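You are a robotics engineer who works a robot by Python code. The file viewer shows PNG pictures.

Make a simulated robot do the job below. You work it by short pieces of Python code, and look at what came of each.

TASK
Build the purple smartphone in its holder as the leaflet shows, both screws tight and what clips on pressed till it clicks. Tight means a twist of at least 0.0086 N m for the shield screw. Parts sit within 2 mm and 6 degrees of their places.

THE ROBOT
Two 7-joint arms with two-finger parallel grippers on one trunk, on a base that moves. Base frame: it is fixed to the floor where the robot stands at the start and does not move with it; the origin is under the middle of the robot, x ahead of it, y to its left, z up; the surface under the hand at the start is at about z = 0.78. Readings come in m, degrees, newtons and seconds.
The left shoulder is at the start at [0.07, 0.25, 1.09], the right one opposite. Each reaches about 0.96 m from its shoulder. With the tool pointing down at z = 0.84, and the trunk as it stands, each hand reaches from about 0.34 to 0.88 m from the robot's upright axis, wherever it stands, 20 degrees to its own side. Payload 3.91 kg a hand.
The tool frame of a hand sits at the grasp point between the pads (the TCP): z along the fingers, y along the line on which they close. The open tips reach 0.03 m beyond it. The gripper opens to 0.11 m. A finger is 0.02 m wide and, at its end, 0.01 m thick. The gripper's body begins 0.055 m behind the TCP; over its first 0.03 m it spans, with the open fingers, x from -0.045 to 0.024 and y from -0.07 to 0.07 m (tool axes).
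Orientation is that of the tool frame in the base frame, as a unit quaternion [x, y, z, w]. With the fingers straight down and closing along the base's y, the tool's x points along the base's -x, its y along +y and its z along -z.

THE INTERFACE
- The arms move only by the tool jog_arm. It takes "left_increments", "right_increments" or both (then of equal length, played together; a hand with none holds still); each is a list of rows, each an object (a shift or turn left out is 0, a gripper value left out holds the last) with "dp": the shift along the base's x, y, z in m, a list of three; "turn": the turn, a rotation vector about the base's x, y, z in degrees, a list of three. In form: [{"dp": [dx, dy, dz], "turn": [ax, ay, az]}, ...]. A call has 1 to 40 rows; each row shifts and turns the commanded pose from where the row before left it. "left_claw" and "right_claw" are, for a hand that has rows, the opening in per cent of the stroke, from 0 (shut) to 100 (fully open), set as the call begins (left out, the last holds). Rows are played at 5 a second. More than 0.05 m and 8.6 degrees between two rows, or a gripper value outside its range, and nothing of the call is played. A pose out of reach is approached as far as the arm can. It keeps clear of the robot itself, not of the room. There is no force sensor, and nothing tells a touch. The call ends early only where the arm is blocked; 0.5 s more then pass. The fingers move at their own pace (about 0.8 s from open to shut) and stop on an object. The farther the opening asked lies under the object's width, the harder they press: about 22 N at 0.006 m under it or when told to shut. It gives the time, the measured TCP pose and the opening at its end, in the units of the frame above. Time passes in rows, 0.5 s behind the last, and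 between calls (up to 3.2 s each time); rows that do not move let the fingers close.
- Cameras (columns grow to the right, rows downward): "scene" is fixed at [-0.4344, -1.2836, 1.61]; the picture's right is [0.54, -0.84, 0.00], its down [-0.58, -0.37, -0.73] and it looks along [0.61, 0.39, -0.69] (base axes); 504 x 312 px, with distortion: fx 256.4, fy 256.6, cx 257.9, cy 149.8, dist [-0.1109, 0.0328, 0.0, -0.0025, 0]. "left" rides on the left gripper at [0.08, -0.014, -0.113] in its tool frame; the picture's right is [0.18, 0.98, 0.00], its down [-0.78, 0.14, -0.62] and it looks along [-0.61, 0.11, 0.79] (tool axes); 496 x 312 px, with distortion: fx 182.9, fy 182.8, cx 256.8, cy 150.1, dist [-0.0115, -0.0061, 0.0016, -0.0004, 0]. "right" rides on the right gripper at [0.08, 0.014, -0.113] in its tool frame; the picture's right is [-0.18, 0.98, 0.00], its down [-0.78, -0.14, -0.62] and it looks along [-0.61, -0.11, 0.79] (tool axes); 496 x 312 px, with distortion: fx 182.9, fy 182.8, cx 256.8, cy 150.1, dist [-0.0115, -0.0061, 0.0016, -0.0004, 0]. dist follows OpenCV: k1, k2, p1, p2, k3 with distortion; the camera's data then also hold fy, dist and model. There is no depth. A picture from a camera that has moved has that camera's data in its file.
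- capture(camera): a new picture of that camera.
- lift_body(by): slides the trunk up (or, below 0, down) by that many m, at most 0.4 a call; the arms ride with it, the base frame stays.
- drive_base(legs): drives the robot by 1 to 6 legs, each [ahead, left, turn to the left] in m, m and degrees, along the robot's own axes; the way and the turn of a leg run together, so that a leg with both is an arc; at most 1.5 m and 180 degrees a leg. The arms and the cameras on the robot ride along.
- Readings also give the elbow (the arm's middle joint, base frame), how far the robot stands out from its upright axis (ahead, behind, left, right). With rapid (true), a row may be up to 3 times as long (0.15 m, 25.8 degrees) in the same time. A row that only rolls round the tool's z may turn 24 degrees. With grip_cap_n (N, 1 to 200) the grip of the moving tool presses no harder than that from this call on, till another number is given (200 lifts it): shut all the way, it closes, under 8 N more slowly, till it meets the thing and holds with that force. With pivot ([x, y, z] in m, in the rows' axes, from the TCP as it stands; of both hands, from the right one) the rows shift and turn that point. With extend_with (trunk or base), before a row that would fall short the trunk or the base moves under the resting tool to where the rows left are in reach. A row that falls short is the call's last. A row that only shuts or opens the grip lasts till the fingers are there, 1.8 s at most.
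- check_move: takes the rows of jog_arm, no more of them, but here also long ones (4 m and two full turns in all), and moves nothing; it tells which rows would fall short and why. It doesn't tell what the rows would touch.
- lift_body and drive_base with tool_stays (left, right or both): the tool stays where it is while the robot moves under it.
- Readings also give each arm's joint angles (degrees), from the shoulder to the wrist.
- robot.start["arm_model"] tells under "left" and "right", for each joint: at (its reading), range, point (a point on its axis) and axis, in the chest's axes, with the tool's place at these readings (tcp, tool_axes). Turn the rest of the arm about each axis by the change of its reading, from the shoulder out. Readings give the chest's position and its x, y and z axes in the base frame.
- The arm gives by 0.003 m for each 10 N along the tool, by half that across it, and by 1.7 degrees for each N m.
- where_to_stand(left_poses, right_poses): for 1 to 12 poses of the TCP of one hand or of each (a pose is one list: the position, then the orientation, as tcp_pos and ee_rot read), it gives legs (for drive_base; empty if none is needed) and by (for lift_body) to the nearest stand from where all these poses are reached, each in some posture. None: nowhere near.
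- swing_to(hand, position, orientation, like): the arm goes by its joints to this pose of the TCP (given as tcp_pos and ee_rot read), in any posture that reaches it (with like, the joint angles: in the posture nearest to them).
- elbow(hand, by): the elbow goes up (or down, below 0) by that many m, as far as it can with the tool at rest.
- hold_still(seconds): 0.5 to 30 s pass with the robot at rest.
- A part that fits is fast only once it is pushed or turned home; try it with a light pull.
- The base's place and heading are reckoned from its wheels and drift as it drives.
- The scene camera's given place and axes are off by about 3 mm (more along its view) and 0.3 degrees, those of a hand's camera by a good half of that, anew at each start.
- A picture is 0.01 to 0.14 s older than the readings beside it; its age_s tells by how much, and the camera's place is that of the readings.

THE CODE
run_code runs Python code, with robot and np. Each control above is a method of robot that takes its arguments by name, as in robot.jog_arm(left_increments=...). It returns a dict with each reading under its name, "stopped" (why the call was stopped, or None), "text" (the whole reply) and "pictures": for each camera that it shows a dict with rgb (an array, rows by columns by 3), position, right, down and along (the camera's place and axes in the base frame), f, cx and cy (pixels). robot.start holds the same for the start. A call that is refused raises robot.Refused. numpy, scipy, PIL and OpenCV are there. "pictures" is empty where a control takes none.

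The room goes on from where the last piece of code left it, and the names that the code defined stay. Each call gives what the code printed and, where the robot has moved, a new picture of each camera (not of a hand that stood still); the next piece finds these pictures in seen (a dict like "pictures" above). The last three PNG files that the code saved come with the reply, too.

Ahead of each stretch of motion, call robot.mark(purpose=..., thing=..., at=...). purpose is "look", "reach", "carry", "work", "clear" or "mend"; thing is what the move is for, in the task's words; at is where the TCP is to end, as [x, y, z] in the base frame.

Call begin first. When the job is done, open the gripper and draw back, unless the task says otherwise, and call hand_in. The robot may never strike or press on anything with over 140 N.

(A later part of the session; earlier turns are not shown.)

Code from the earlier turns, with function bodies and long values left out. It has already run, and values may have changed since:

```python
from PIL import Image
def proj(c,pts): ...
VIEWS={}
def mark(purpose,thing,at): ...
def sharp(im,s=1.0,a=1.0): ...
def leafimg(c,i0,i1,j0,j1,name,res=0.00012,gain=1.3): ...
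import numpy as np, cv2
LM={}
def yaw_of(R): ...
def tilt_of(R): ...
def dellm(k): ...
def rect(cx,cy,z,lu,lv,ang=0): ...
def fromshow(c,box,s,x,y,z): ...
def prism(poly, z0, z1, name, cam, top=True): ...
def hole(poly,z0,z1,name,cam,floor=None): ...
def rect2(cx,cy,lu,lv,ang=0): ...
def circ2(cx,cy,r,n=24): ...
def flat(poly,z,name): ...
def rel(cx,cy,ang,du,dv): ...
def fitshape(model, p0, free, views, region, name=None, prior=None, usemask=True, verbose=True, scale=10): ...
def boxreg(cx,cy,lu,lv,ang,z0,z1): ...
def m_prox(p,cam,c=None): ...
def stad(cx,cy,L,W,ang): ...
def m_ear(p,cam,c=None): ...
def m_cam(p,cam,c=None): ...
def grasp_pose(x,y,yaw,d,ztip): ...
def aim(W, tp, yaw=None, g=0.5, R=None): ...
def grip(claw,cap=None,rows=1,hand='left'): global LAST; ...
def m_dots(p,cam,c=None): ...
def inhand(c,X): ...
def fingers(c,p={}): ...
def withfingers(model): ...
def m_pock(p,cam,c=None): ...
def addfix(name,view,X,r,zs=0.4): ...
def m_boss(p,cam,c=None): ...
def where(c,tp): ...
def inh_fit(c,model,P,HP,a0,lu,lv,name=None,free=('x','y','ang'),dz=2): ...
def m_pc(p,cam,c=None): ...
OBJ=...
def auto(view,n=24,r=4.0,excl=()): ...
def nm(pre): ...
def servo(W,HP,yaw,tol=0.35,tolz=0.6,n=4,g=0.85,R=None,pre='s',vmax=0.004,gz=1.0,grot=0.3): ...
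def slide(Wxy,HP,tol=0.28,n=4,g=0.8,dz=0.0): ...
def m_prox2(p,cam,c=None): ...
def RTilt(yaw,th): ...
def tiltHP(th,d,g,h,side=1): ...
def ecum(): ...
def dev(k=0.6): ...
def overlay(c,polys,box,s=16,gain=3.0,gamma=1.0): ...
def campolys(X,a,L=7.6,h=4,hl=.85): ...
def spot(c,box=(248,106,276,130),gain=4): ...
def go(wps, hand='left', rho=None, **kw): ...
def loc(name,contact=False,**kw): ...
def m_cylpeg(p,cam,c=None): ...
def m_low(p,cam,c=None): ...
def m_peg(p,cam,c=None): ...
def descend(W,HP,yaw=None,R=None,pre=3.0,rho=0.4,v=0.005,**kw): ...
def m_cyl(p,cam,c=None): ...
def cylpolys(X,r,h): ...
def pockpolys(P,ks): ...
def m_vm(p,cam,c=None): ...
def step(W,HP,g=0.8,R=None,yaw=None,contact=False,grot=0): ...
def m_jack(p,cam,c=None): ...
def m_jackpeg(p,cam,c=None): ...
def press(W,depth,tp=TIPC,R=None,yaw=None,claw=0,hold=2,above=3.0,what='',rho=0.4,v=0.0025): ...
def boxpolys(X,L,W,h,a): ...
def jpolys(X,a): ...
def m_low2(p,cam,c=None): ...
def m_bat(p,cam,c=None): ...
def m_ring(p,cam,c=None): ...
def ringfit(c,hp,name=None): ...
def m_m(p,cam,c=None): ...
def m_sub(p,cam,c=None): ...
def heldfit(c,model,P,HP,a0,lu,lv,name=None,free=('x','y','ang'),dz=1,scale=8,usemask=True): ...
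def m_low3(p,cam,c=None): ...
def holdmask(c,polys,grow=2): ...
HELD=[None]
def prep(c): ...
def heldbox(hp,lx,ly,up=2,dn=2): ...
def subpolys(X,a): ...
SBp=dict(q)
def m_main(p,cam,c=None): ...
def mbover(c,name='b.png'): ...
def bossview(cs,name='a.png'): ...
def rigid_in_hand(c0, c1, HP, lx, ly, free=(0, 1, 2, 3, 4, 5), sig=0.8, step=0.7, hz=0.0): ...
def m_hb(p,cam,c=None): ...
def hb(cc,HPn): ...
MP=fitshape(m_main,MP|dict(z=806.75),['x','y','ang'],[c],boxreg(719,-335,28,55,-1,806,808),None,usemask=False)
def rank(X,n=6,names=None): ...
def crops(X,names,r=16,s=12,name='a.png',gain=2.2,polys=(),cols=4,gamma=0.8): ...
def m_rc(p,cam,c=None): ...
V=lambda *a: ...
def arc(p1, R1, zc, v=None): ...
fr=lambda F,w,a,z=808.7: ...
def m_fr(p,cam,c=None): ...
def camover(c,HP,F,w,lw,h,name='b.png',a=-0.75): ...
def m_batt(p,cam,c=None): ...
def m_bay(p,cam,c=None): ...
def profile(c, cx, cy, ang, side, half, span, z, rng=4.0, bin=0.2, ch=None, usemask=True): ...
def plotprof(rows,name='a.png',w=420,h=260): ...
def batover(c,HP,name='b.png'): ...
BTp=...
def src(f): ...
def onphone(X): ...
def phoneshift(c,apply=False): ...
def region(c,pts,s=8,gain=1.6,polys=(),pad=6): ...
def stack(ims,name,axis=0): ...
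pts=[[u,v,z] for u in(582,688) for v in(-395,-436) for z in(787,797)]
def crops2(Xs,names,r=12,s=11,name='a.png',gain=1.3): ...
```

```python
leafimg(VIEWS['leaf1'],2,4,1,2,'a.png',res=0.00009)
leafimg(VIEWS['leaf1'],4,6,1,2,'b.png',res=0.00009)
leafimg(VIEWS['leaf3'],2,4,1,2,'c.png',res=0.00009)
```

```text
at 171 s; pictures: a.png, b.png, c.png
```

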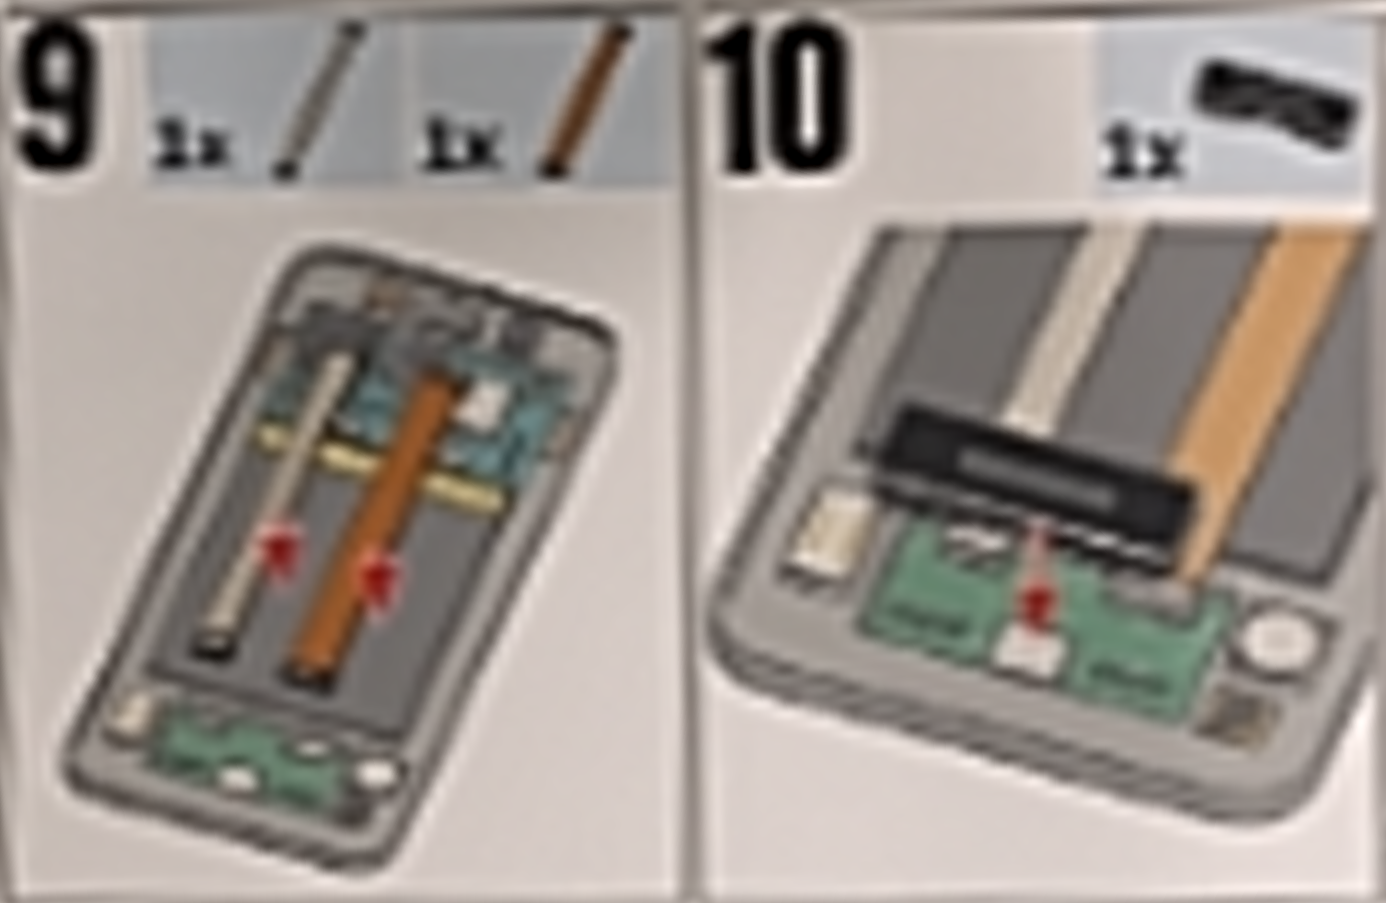

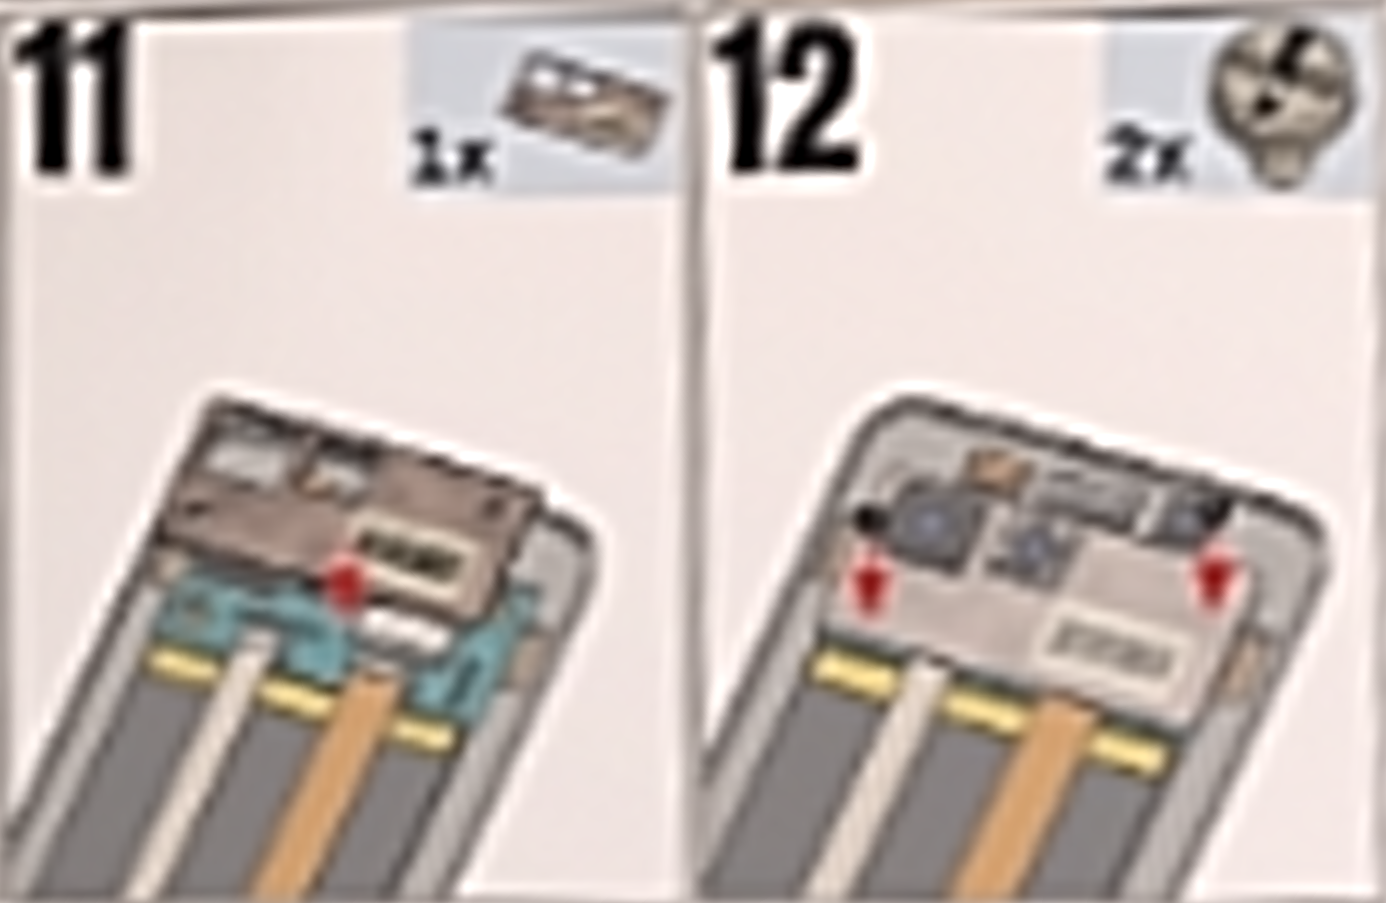

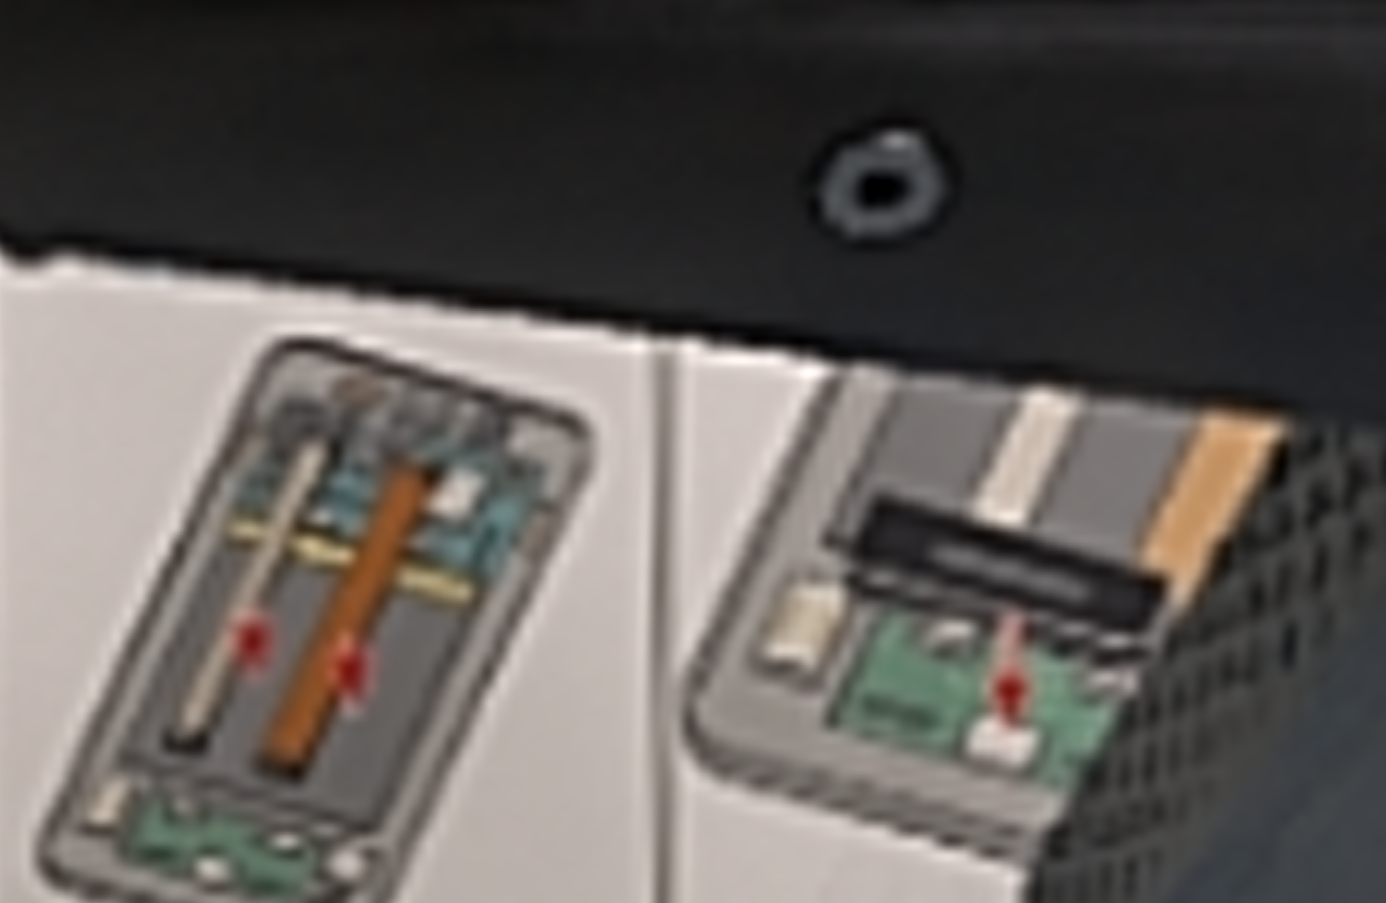

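```python
def m_flex(p,cam,c=None):
    a=p['ang']; Q=lambda u,v,w,l:rect2(*rel(p['x'],p['y'],a,u,v),w,l,a); o=[]
    strip=prism(Q(0,0,p['D']-p['cw'],p['sw']),p['zs']-p['ts'],p['zs'],'s',cam)
    ends=[(s,prism(Q(s*p['D']/2,0,p['cw'],p['cl']),p['z']-p['h'],p['z'],'c%d'%s,cam)) for s in(-1,1)]
    if p['zs']>p['z']-0.6: 
        for s,e in ends: o+=[f for f in e]
        o+=strip
    else:
        o+=strip
        for s,e in ends: o+=e
    return o
FO=dict(x=637.4,y=-412.6,ang=-1,D=85.5,cw=4.6,cl=11.5,sw=10,z=789.7,h=2.6,zs=788.3,ts=0.3)
vs=V('s_63','s_20','f1','sb4','rc4','rs4','e7','m1','mi1')
for z0 in (787.6,789.0):
    FO2=fitshape(m_flex,FO|dict(zs=z0),['x','y','ang','D','cw','cl','sw','z','zs'],vs,boxreg(637.4,-412.6,95,16,-1,787,790),'a.png',scale=3)
for u in (680,594.7):
    FO3=fitshape(m_flex,FO2,['x','y','cw','cl','sw','z','zs','h'],[v for v in vs if 8<proj(v,np.array([u,-413,789])*1e-3)[1]<300],boxreg(u+(-3 if u>640 else 3),-412.6-0.017*(u-637),15,16,-1,787,790),'b.png' if u>640 else 'c.png',scale=6)
```

```text
Traceback (most recent call last):
  File "code163", line 15, in <module>
    FO2=fitshape(m_flex,FO|dict(zs=z0),['x','y','ang','D','cw','cl','sw','z','zs'],vs,boxreg(637.4,-412.6,95,16,-1,787,790),'a.png',scale=3)
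ValueError: negative dimensions are not allowed
at 171 s; pictures: none, as the robot has not moved
```

```python
def campos(c): return (c['p']*1e3+c['R']@np.array([80,-14,-113.])).round(0)
ks=['s_63','rc4','rs4','s_20','f1','j4','mi1','m1']
for k in ks: print(k,campos(VIEWS[k]))
Rch=[1,0,0]
def prof_at(c,cx,cy,ang,axis,span,z,rng,ch):
    return profile(c,cx,cy,ang,'+'+axis,0,span,z,rng=rng,ch=ch)
rows=[]
for k in ('s_63','rc4','e7','f1'):
    c=VIEWS[k]
    rows.append([(k+' O strip z788',prof_at(c,665,-413.1,-1,'v',(-8,8),788,9,Rch),0,9),(k+' O plug z789.7',prof_at(c,680,-413.4,-1,'v',(-1,1),789.7,9,Rch),0,9),
      (k+' W strip z796',prof_at(c,655,-429.1,-1,'v',(-10,10),796,9,Rch),0,9),(k+' W plug z796.4',prof_at(c,674.2,-429.4,-1,'v',(-1,1),796.4,9,Rch),0,9)])
plotprof(rows)
```

```text
s_63 [ 677. -414.  952.]
rc4 [ 644. -329.  961.]
rs4 [ 740. -417.  962.]
s_20 [ 620. -434.  953.]
f1 [ 712. -528.  933.]
j4 [ 626. -394.  971.]
mi1 [ 654. -339.  959.]
m1 [ 607. -302. 1002.]
at 171 s; pictures: a.png
```

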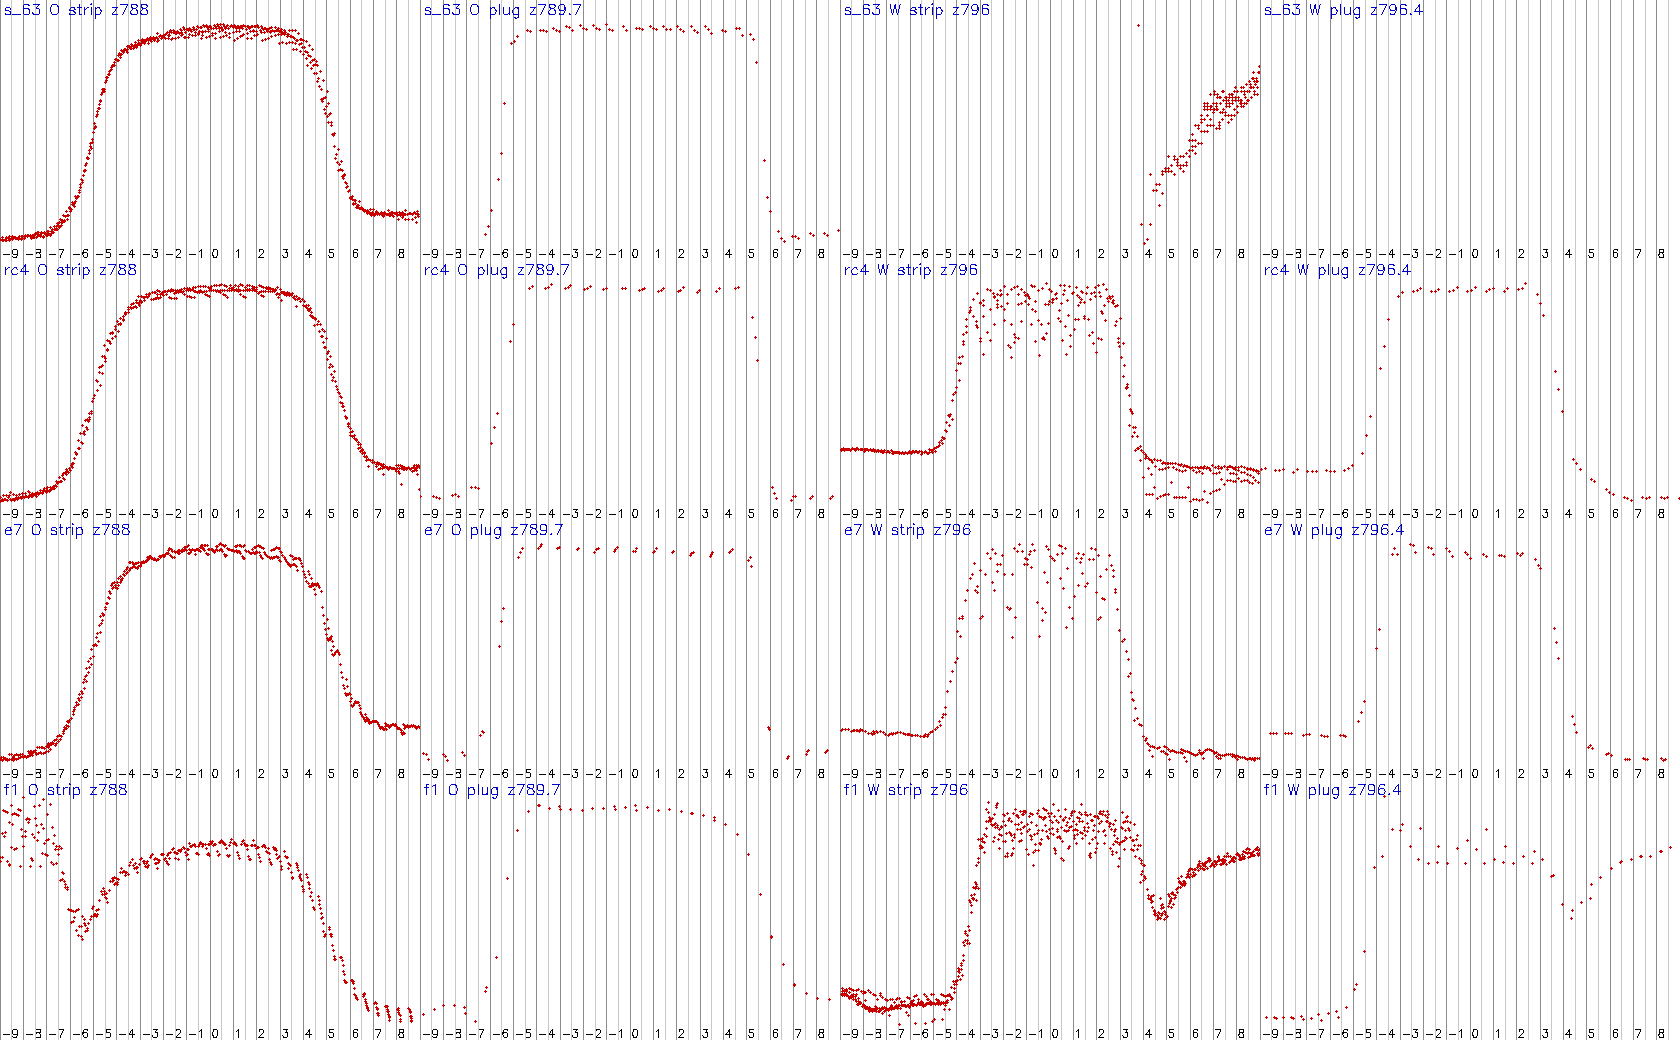

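```python
FWx=np.array([631.35,-428.7,796.45]); HP=np.array([0,0.3,29.8]); p,R=aim(FWx+[0,0,12],HP,-0.95)
mark('reach','white flex cable',p-[0,0,0.012])
w=arc(p,R,0.858)
go(w[:1],quiet=True); go(w[1:],claw=14,rho=0.4)
c=loc('fw1',ba=1)
FW=dict(x=631.35,y=-428.7,ang=-0.95,D=85.5,cw=4.4,cl=8.3,sw=7.2,z=796.45,h=2.5,zs=796.45,ts=0.7)
def flexpolys(P,col=(255,0,0)):
    Q=lambda u,w,l,z:(np.c_[rect2(*rel(P['x'],P['y'],P['ang'],u,0),w,l,P['ang']),np.full(4,z)],col)
    return [Q(-P['D']/2,P['cw'],P['cl'],P['z']),Q(P['D']/2,P['cw'],P['cl'],P['z']),Q(0,P['D']-P['cw'],P['sw'],P['zs'])]
ptsW=[[u,v,796] for u in(583,680) for v in(-405,-445)]
stack([region(c,ptsW,s=9,gain=1.2,polys=flexpolys(FW)),region(c,ptsW,s=9,gain=1.2)],'a.png',axis=1)
```

```text
t=174.9 p [ 0.6316 -0.429   0.8391] err mm [ 0.3 -0.   0.8] deg [ 0.24 -0.08  0.1 ] gap 0.015 q [85.0, 25.0, -94.4, 117.0, -97.1, 86.4, -88.6]
pose [ 630.26 -429.37  838.77] sd [0.18 0.15 0.3 ] n 13 rms px 0.16 d_read [-1.23 -0.13 -0.29 -0.01  0.    0.02] bad [('ped1', [0.0, -0.8])]
  act-cmd [-1.09 -0.37  0.52] deg [ 0.2  -0.04  0.17] yaw -0.78 tool z [ 0.0007  0.0034 -1.    ] TIP [ 630.28 -429.26  808.77]
  off-mean [-1.49  0.11  1.12]
at 175 s; pictures: scene, left, a.png
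```

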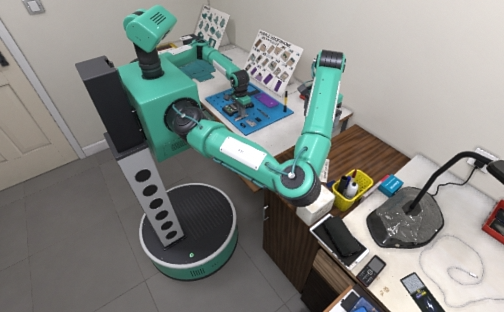

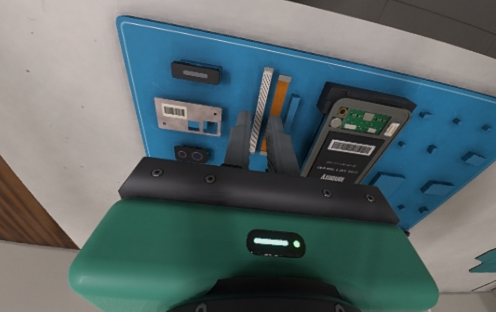

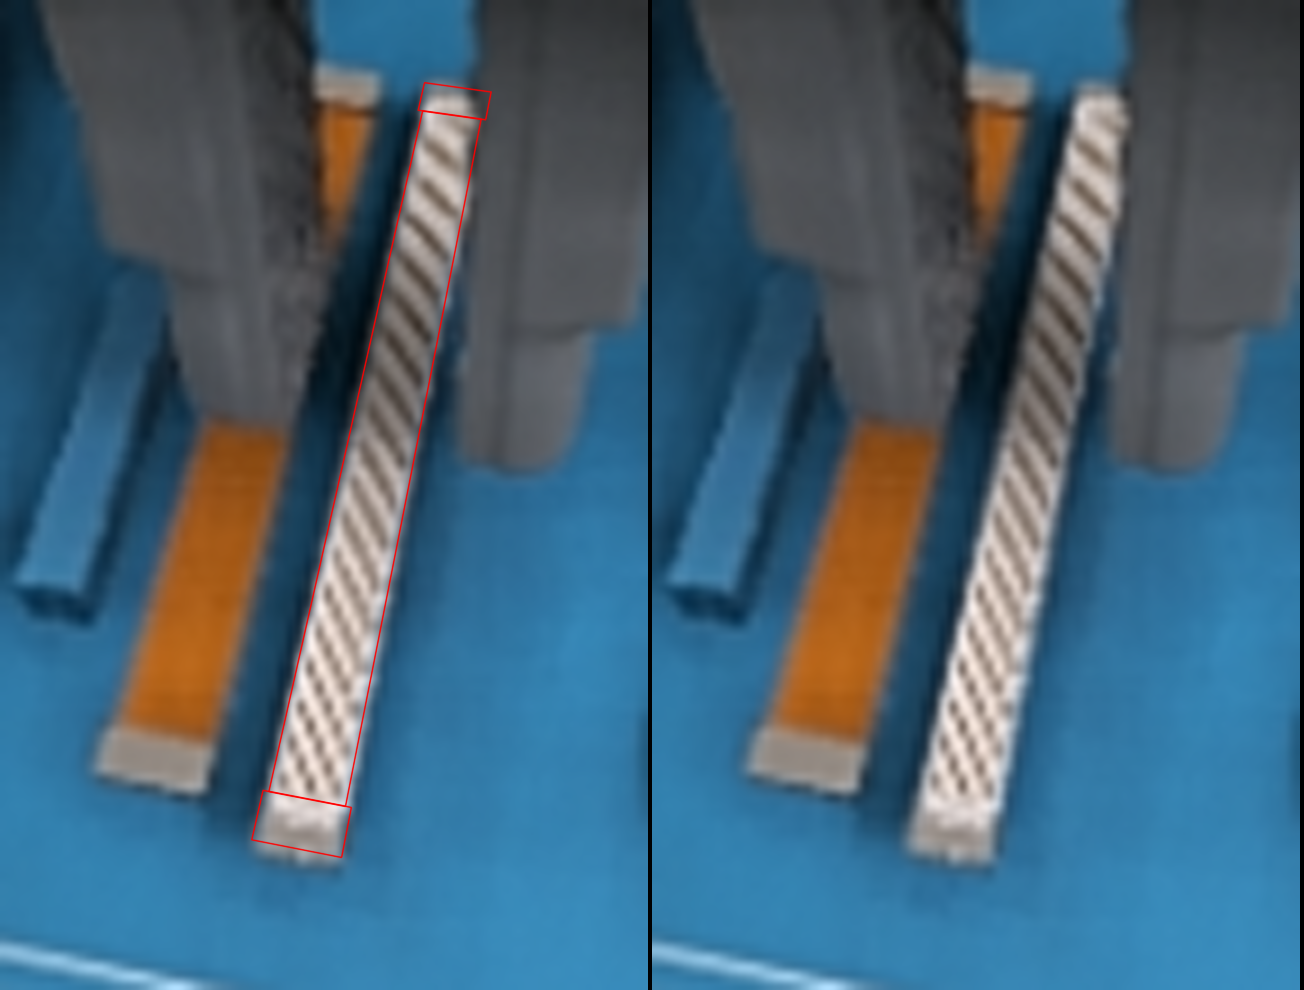

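```python
rows=[]
for k in ('fw1','s_20','rs4','rc4'):
    cc=VIEWS[k]; rows.append([(k+' '+s,profile(cc,631.35,-428.7,-0.95,s,45,(-2.5,2.5),796.45,ch=[1,0,0],usemask=False),45,4) for s in('-u','+u')]+[(k+' v near',profile(cc,631.35,-428.7,-0.95,'+v',0,(-38,-25),796.45,rng=6,ch=[1,0,0],usemask=False),0,6),(k+' v far',profile(cc,631.35,-428.7,-0.95,'+v',0,(15,30),796.45,rng=6,ch=[1,0,0],usemask=False),0,6)])
plotprof(rows,'b.png')
LM['flexW']['on']=False; OBJ.pop('flexW'); OBJ['spk']=[593,609,-505,-470,797]
auto('fw1',excl=('spk',))
c=descend([630.9,-428.7,796.45],HP,-0.95,rho=0.5)
```

```text
auto {'batt': 5, 'phone': 10, 'shield': 5, 'deco': 1}
pose [ 629.22 -429.5   826.15] sd [0.09 0.11 0.11] n 21 rms px 0.21 d_read [-1.01 -0.22  0.02 -0.06 -0.    0.03] bad []
  act-cmd [-1.67 -0.45 -0.1 ] deg [0.15 0.03 0.2 ] yaw -0.67 tool z [-0.0001  0.0044 -1.    ] TIP [ 629.21 -429.37  796.15]
  off-mean [-2.41 -0.44  0.45]
   -> point [ 629.21 -429.07  796.35] err [-1.69 -0.37 -0.1 ] in tool [ 1.68 -0.39  0.1 ] gap 0.015
at 176 s; pictures: scene, left, b.png
```

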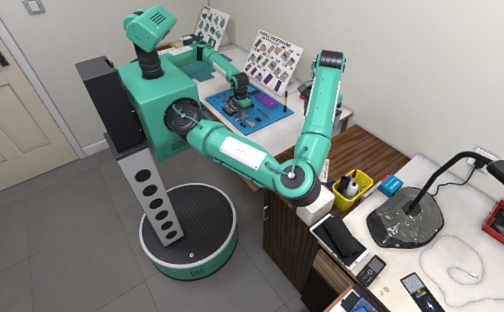

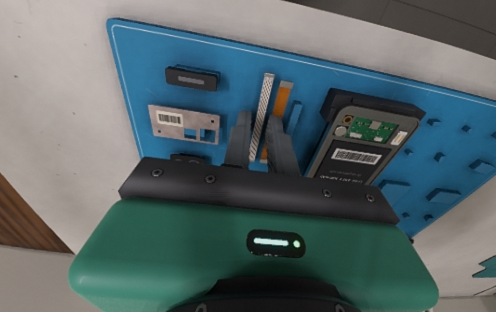

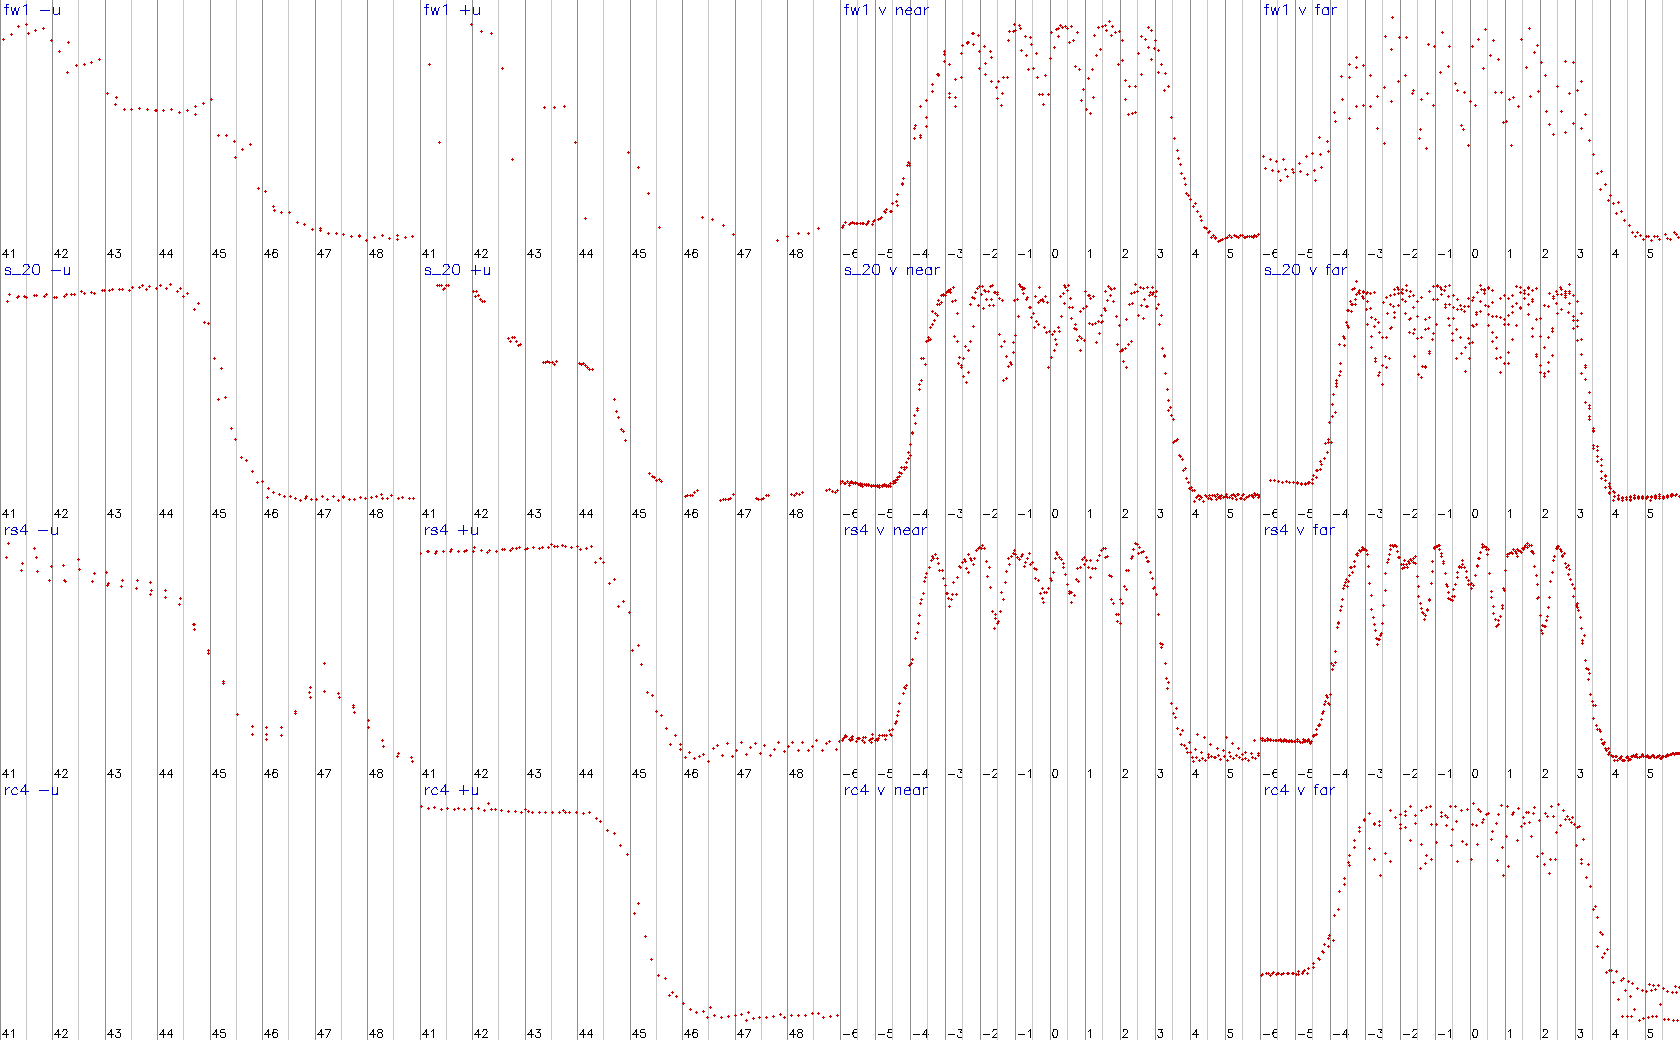

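```python
cb=c; FWx=np.array([631.25,-428.95,796.45]); HP0=inhand(cb,FWx); print(HP0)
grip(0,cap=6); HELD[0]=heldbox(HP0,93,10,1,3)
c=loc('fw2'); HP=inhand(c,FWx); print(HP)
def flexcheck(c,HP,da=0,P=FW,name='a.png'):
    X=where(c,HP); a=yaw_of(c['R'])+da; Q=P|dict(x=X[0],y=X[1],z=X[2],zs=X[2],ang=a)
    pts=[where(c,np.array(HP)+[x,y,0]) for x in(-48,48) for y in(-16,16)]
    stack([region(c,pts,s=10,gain=1.3,polys=flexpolys(Q)),region(c,pts,s=10,gain=1.3)],name,axis=1)
    return [('-u',profile(c,X[0],X[1],a,'-u',45,(-2.5,2.5),X[2],ch=[1,0,0],usemask=False),45,4),('v near',profile(c,X[0],X[1],a,'+v',0,(-38,-28),X[2],rng=8,ch=[1,0,0],usemask=False),0,8),('v mid',profile(c,X[0],X[1],a,'+v',0,(-22,-14),X[2],rng=8,ch=[1,0,0],usemask=False),0,8),('v far',profile(c,X[0],X[1],a,'+v',0,(20,35),X[2],rng=8,ch=[1,0,0],usemask=False),0,8)]
r0=flexcheck(cb,HP0,da=-0.95-yaw_of(cb['R'])); r1=flexcheck(c,[HP[0],0.3,HP[2]]); plotprof([r0,r1],'b.png')
```

```text
[-2.03358216  0.44300475 29.69717832]
t=176.8 gap 0.0063 None
pose [ 629.33 -429.53  826.79] sd [0.09 0.11 0.11] n 22 rms px 0.21 d_read [-0.94 -0.14 -0.21 -0.01 -0.01  0.02] bad [('ped1', [-0.1, -1.0])]
  act-cmd [ 0.12 -0.03  0.64] deg [-0.26 -0.23 -0.01] yaw -0.68 tool z [ 0.0038 -0.0001 -1.    ] TIP [ 629.45 -429.53  796.79]
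  off-mean [-2.3  -0.47  0.9 ]
[-1.79466308  0.60154456 30.34434862]
at 177 s; pictures: scene, left, a.png, b.png
```

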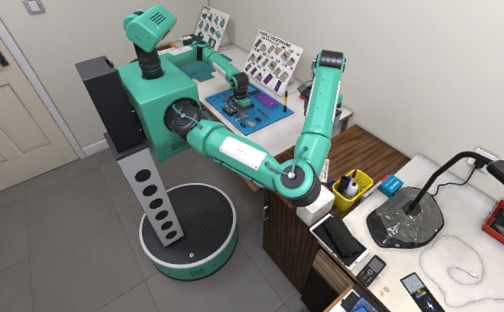

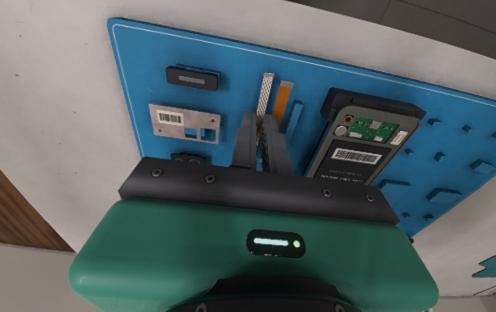

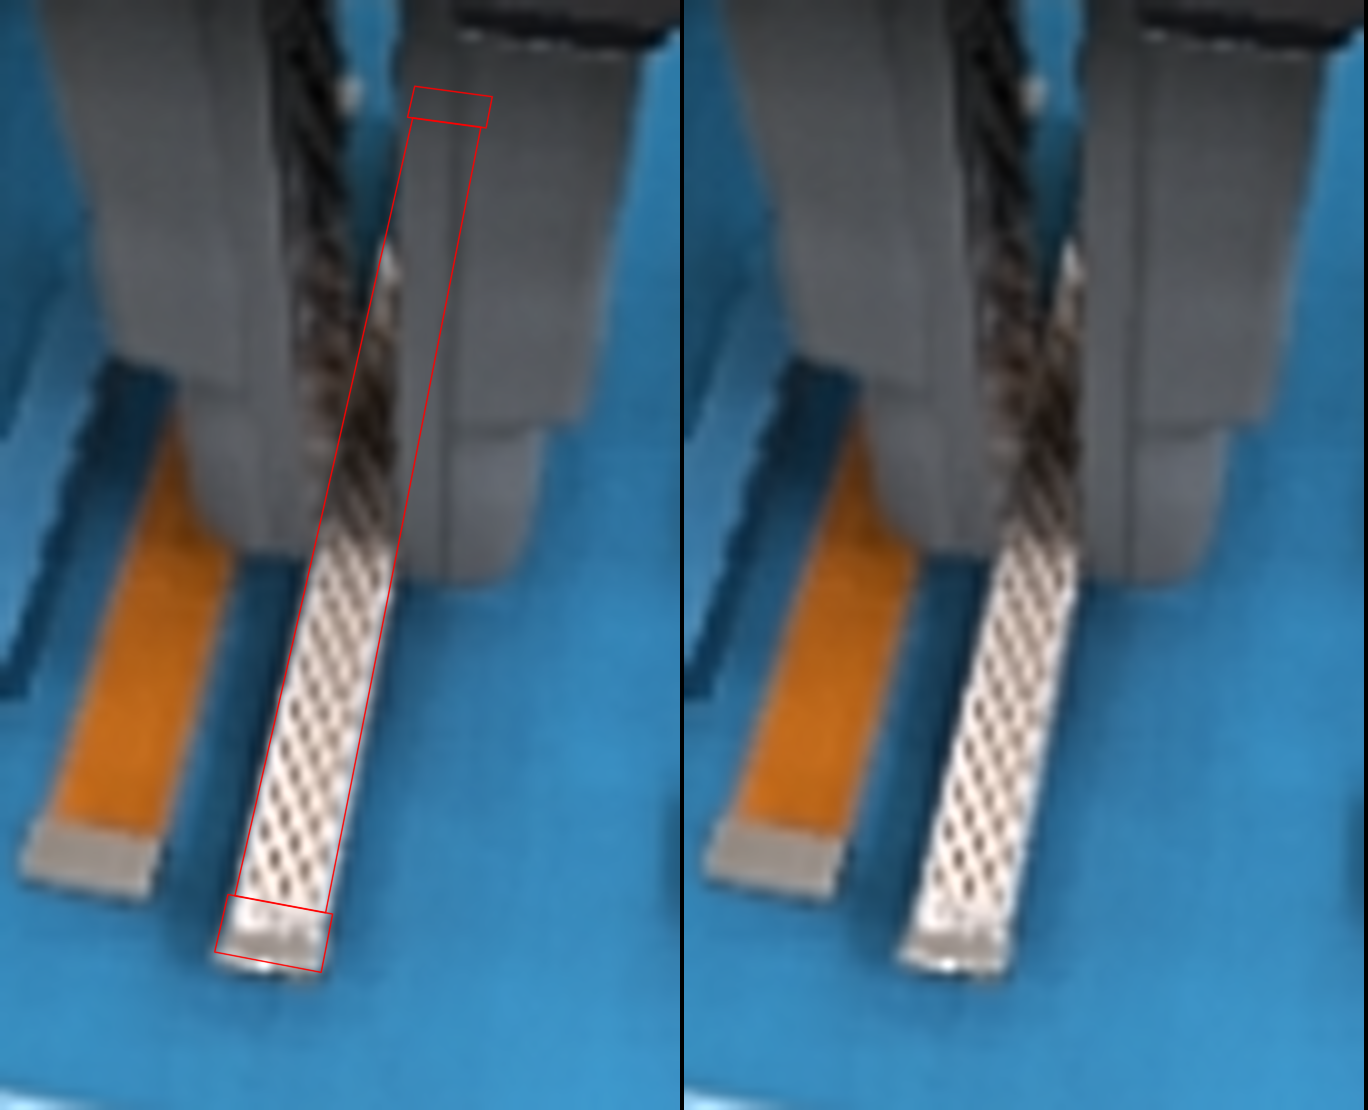

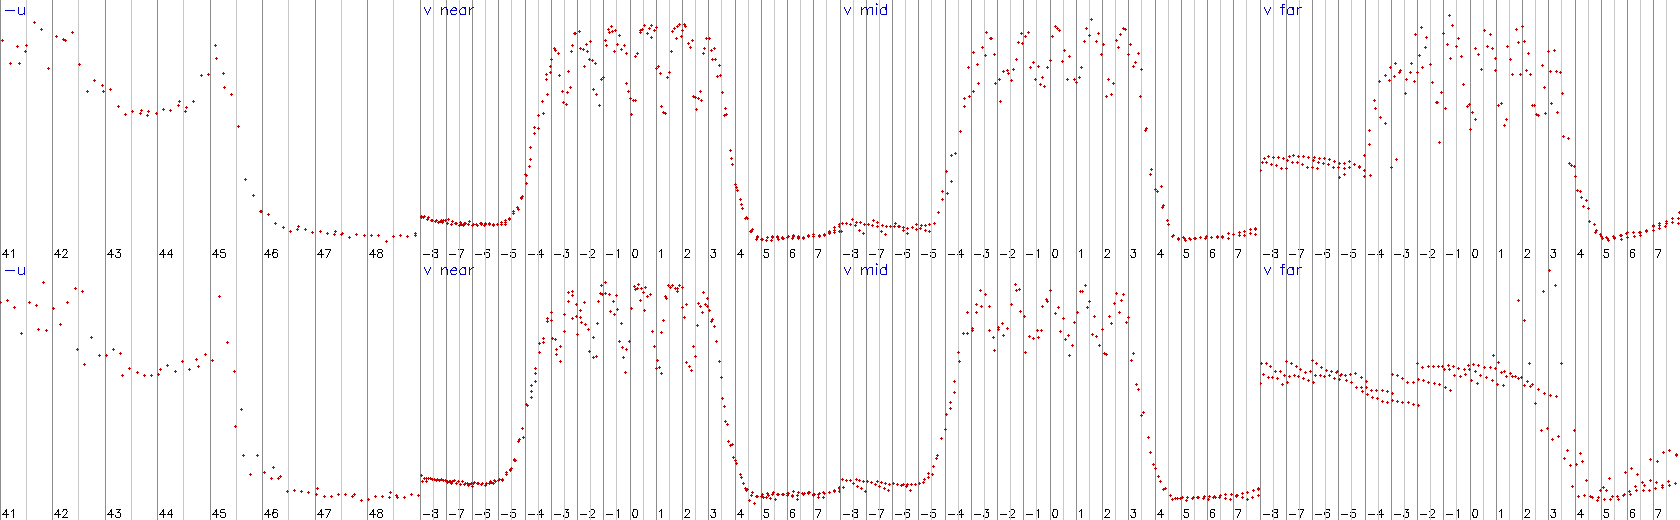

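```python
HP=np.array([-1.85,0.07,30.2])
print({k:round(float(v),2) for k,v in SBp.items()})
q=fitshape(m_sub,SBp|dict(x=615.4,y=-332.8),['x','y','ang'],[VIEWS['fw1']],boxreg(615.4,-332.8,18,38,-.8,806.7,808),None)
q=fitshape(m_sub,SBp|dict(x=615.4,y=-332.8),['x','y','ang'],[VIEWS['press_64']],boxreg(615.4,-332.8,18,38,-.8,806.7,808),None)
SBn=q
MPn=fitshape(m_main,MP|dict(x=719.3,y=-334.3),['x','y','ang'],[VIEWS['press_64']],boxreg(719.3,-334.3-14,28,26,-1,806,808),None)
A1=np.array(rel(SBn['x'],SBn['y'],SBn['ang'],6.47,10.64)); A2=np.array(rel(MPn['x'],MPn['y'],MPn['ang'],-12.06,10.31))
print(A1,A2,np.linalg.norm(A2-A1),np.degrees(np.arctan2(*(A2-A1)[::-1])))
TW=(A1+A2)/2; aW=-1.0
p,R=aim([*TW,810.7+10],HP,aW)
mark('carry','white flex cable',p-[0,0,0.0095])
go(arc(p,R,0.856),rho=0.4,vmax=0.025)
c=loc('fw3',ba=1)
r1=flexcheck(c,HP); plotprof([r1],'b.png'); print(where(c,HP))
```

```text
{'x': 614.88, 'y': -333.48, 'z': 806.75, 'h': 1.3, 'W': 19.93, 'L': 39.14, 'ang': -0.71, 'k': 0.6, 'k2': 0.8, 'cu': 6.47, 'c1v': 10.64, 'c2v': -11.32, 'cw': 3.8, 'c1l': 7.86, 'c2l': 11.02, 'ch': 1.29, 'uu': -6.13, 'uw': 6.92, 'ul': 8.08, 'uh': 1.41, 'ped': 0.0}
x=614.57(0.04) y=-333.05(0.05) ang=-0.98(0.17) rms 5.9
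x=615.14(0.03) y=-332.90(0.05) ang=-1.20(0.14) rms 6.5
x=719.30(0.04) y=-334.40(0.03) ang=-0.66(0.17) rms 5.8
[ 621.83490886 -322.39449228] [ 707.35924483 -323.95157314] 85.53850912451307 -1.0430283383813805
t=179.0 p [ 0.662  -0.3233  0.8494] err mm [-0.7 -0.1 -1.5] deg [-0.09 -0.02  0.11] gap 0.0063 q [85.7, 40.9, -93.2, 119.7, -96.1, 86.3, -101.8]
pose [ 661.4  -322.33  848.84] sd [0.14 0.12 0.28] n 23 rms px 0.08 d_read [-0.64  1.41 -0.63  0.01  0.   -0.03] bad []
  act-cmd [-1.29  0.88 -2.06] deg [-0.01  0.02  0.09] yaw -0.75 tool z [ 0.0016 -0.0002 -1.    ] TIP [ 661.45 -322.34  818.84]
  off-mean [-1.89  0.75 -1.77]
[ 663.29965242 -322.29264756  818.63879738]
at 179 s; pictures: scene, left, a.png, b.png
```

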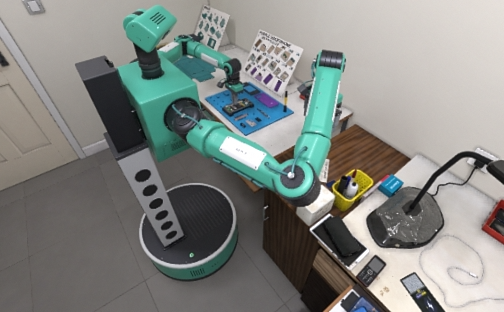

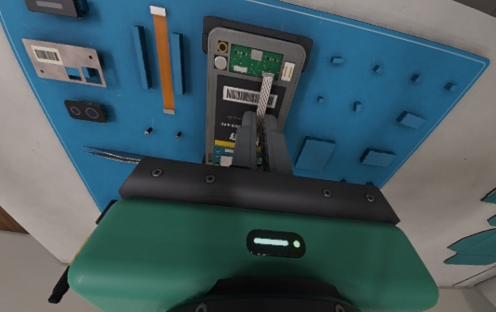

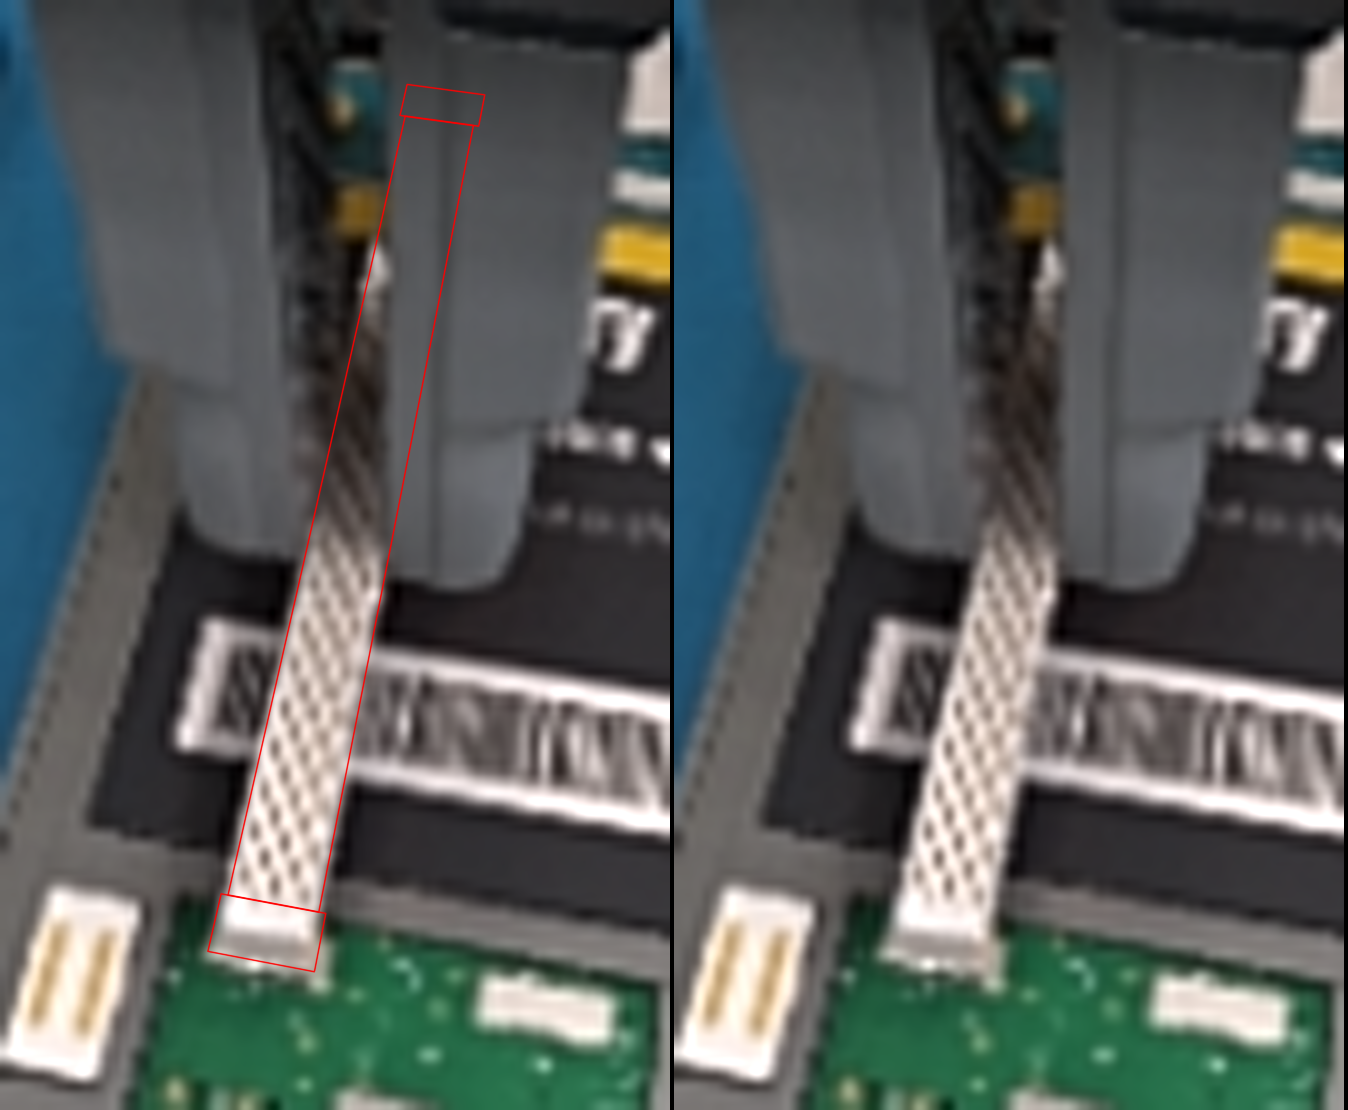

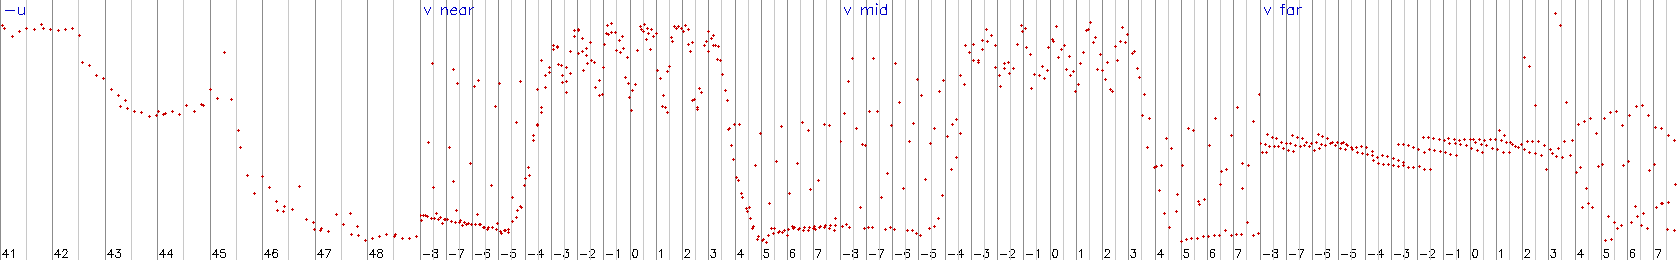

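```python
q=fitshape(m_sub,SBn,['x','y','ang'],[c],boxreg(615.2,-332.9,18,38,-.8,806.7,808),None)
qb=fitshape(m_batt,BTp|dict(x=664.9,y=-333.7,z=810.1),['x','y','ang'],[c],boxreg(664.9,-333.7,73,59,-.9,809,810),None)
A1=np.array(rel(q['x'],q['y'],q['ang'],6.47,10.64)); print(A1)
aW=-1.03; TW=A1+42.77*np.array([np.cos(np.radians(aW)),np.sin(np.radians(aW))]); print(TW)
auto('fw3',excl=('spk',))
c=descend([*TW,812.3],HP,aW,rho=0.6)
r1=flexcheck(c,HP)
```

```text
x=615.06(0.04) y=-332.76(0.03) ang=-1.05(0.19) rms 6.6
x=664.69(0.04) y=-333.47(0.05) ang=-1.03(0.11) rms 11.3
[ 621.72187319 -322.24024203]
[ 664.48496242 -323.00907225]
auto {'batt': 5, 'flexO': 3, 'phone': 10, 'shield': 5, 'deco': 1}
pose [ 661.83 -322.8   841.91] sd [0.09 0.07 0.22] n 28 rms px 0.15 d_read [-1.02  0.29  0.25 -0.03  0.08 -0.03] bad []
  act-cmd [-0.78  0.25 -0.59] deg [ 0.13 -0.08 -0.36] yaw -1.25 tool z [ 0.0021  0.0022 -1.    ] TIP [ 661.89 -322.73  811.91]
  off-mean [-1.68  0.7  -1.49]
   -> point [ 663.74 -322.7   811.71] err [-0.74  0.31 -0.59] in tool [0.75 0.29 0.58] gap 0.0063
at 180 s; pictures: scene, left, a.png
```

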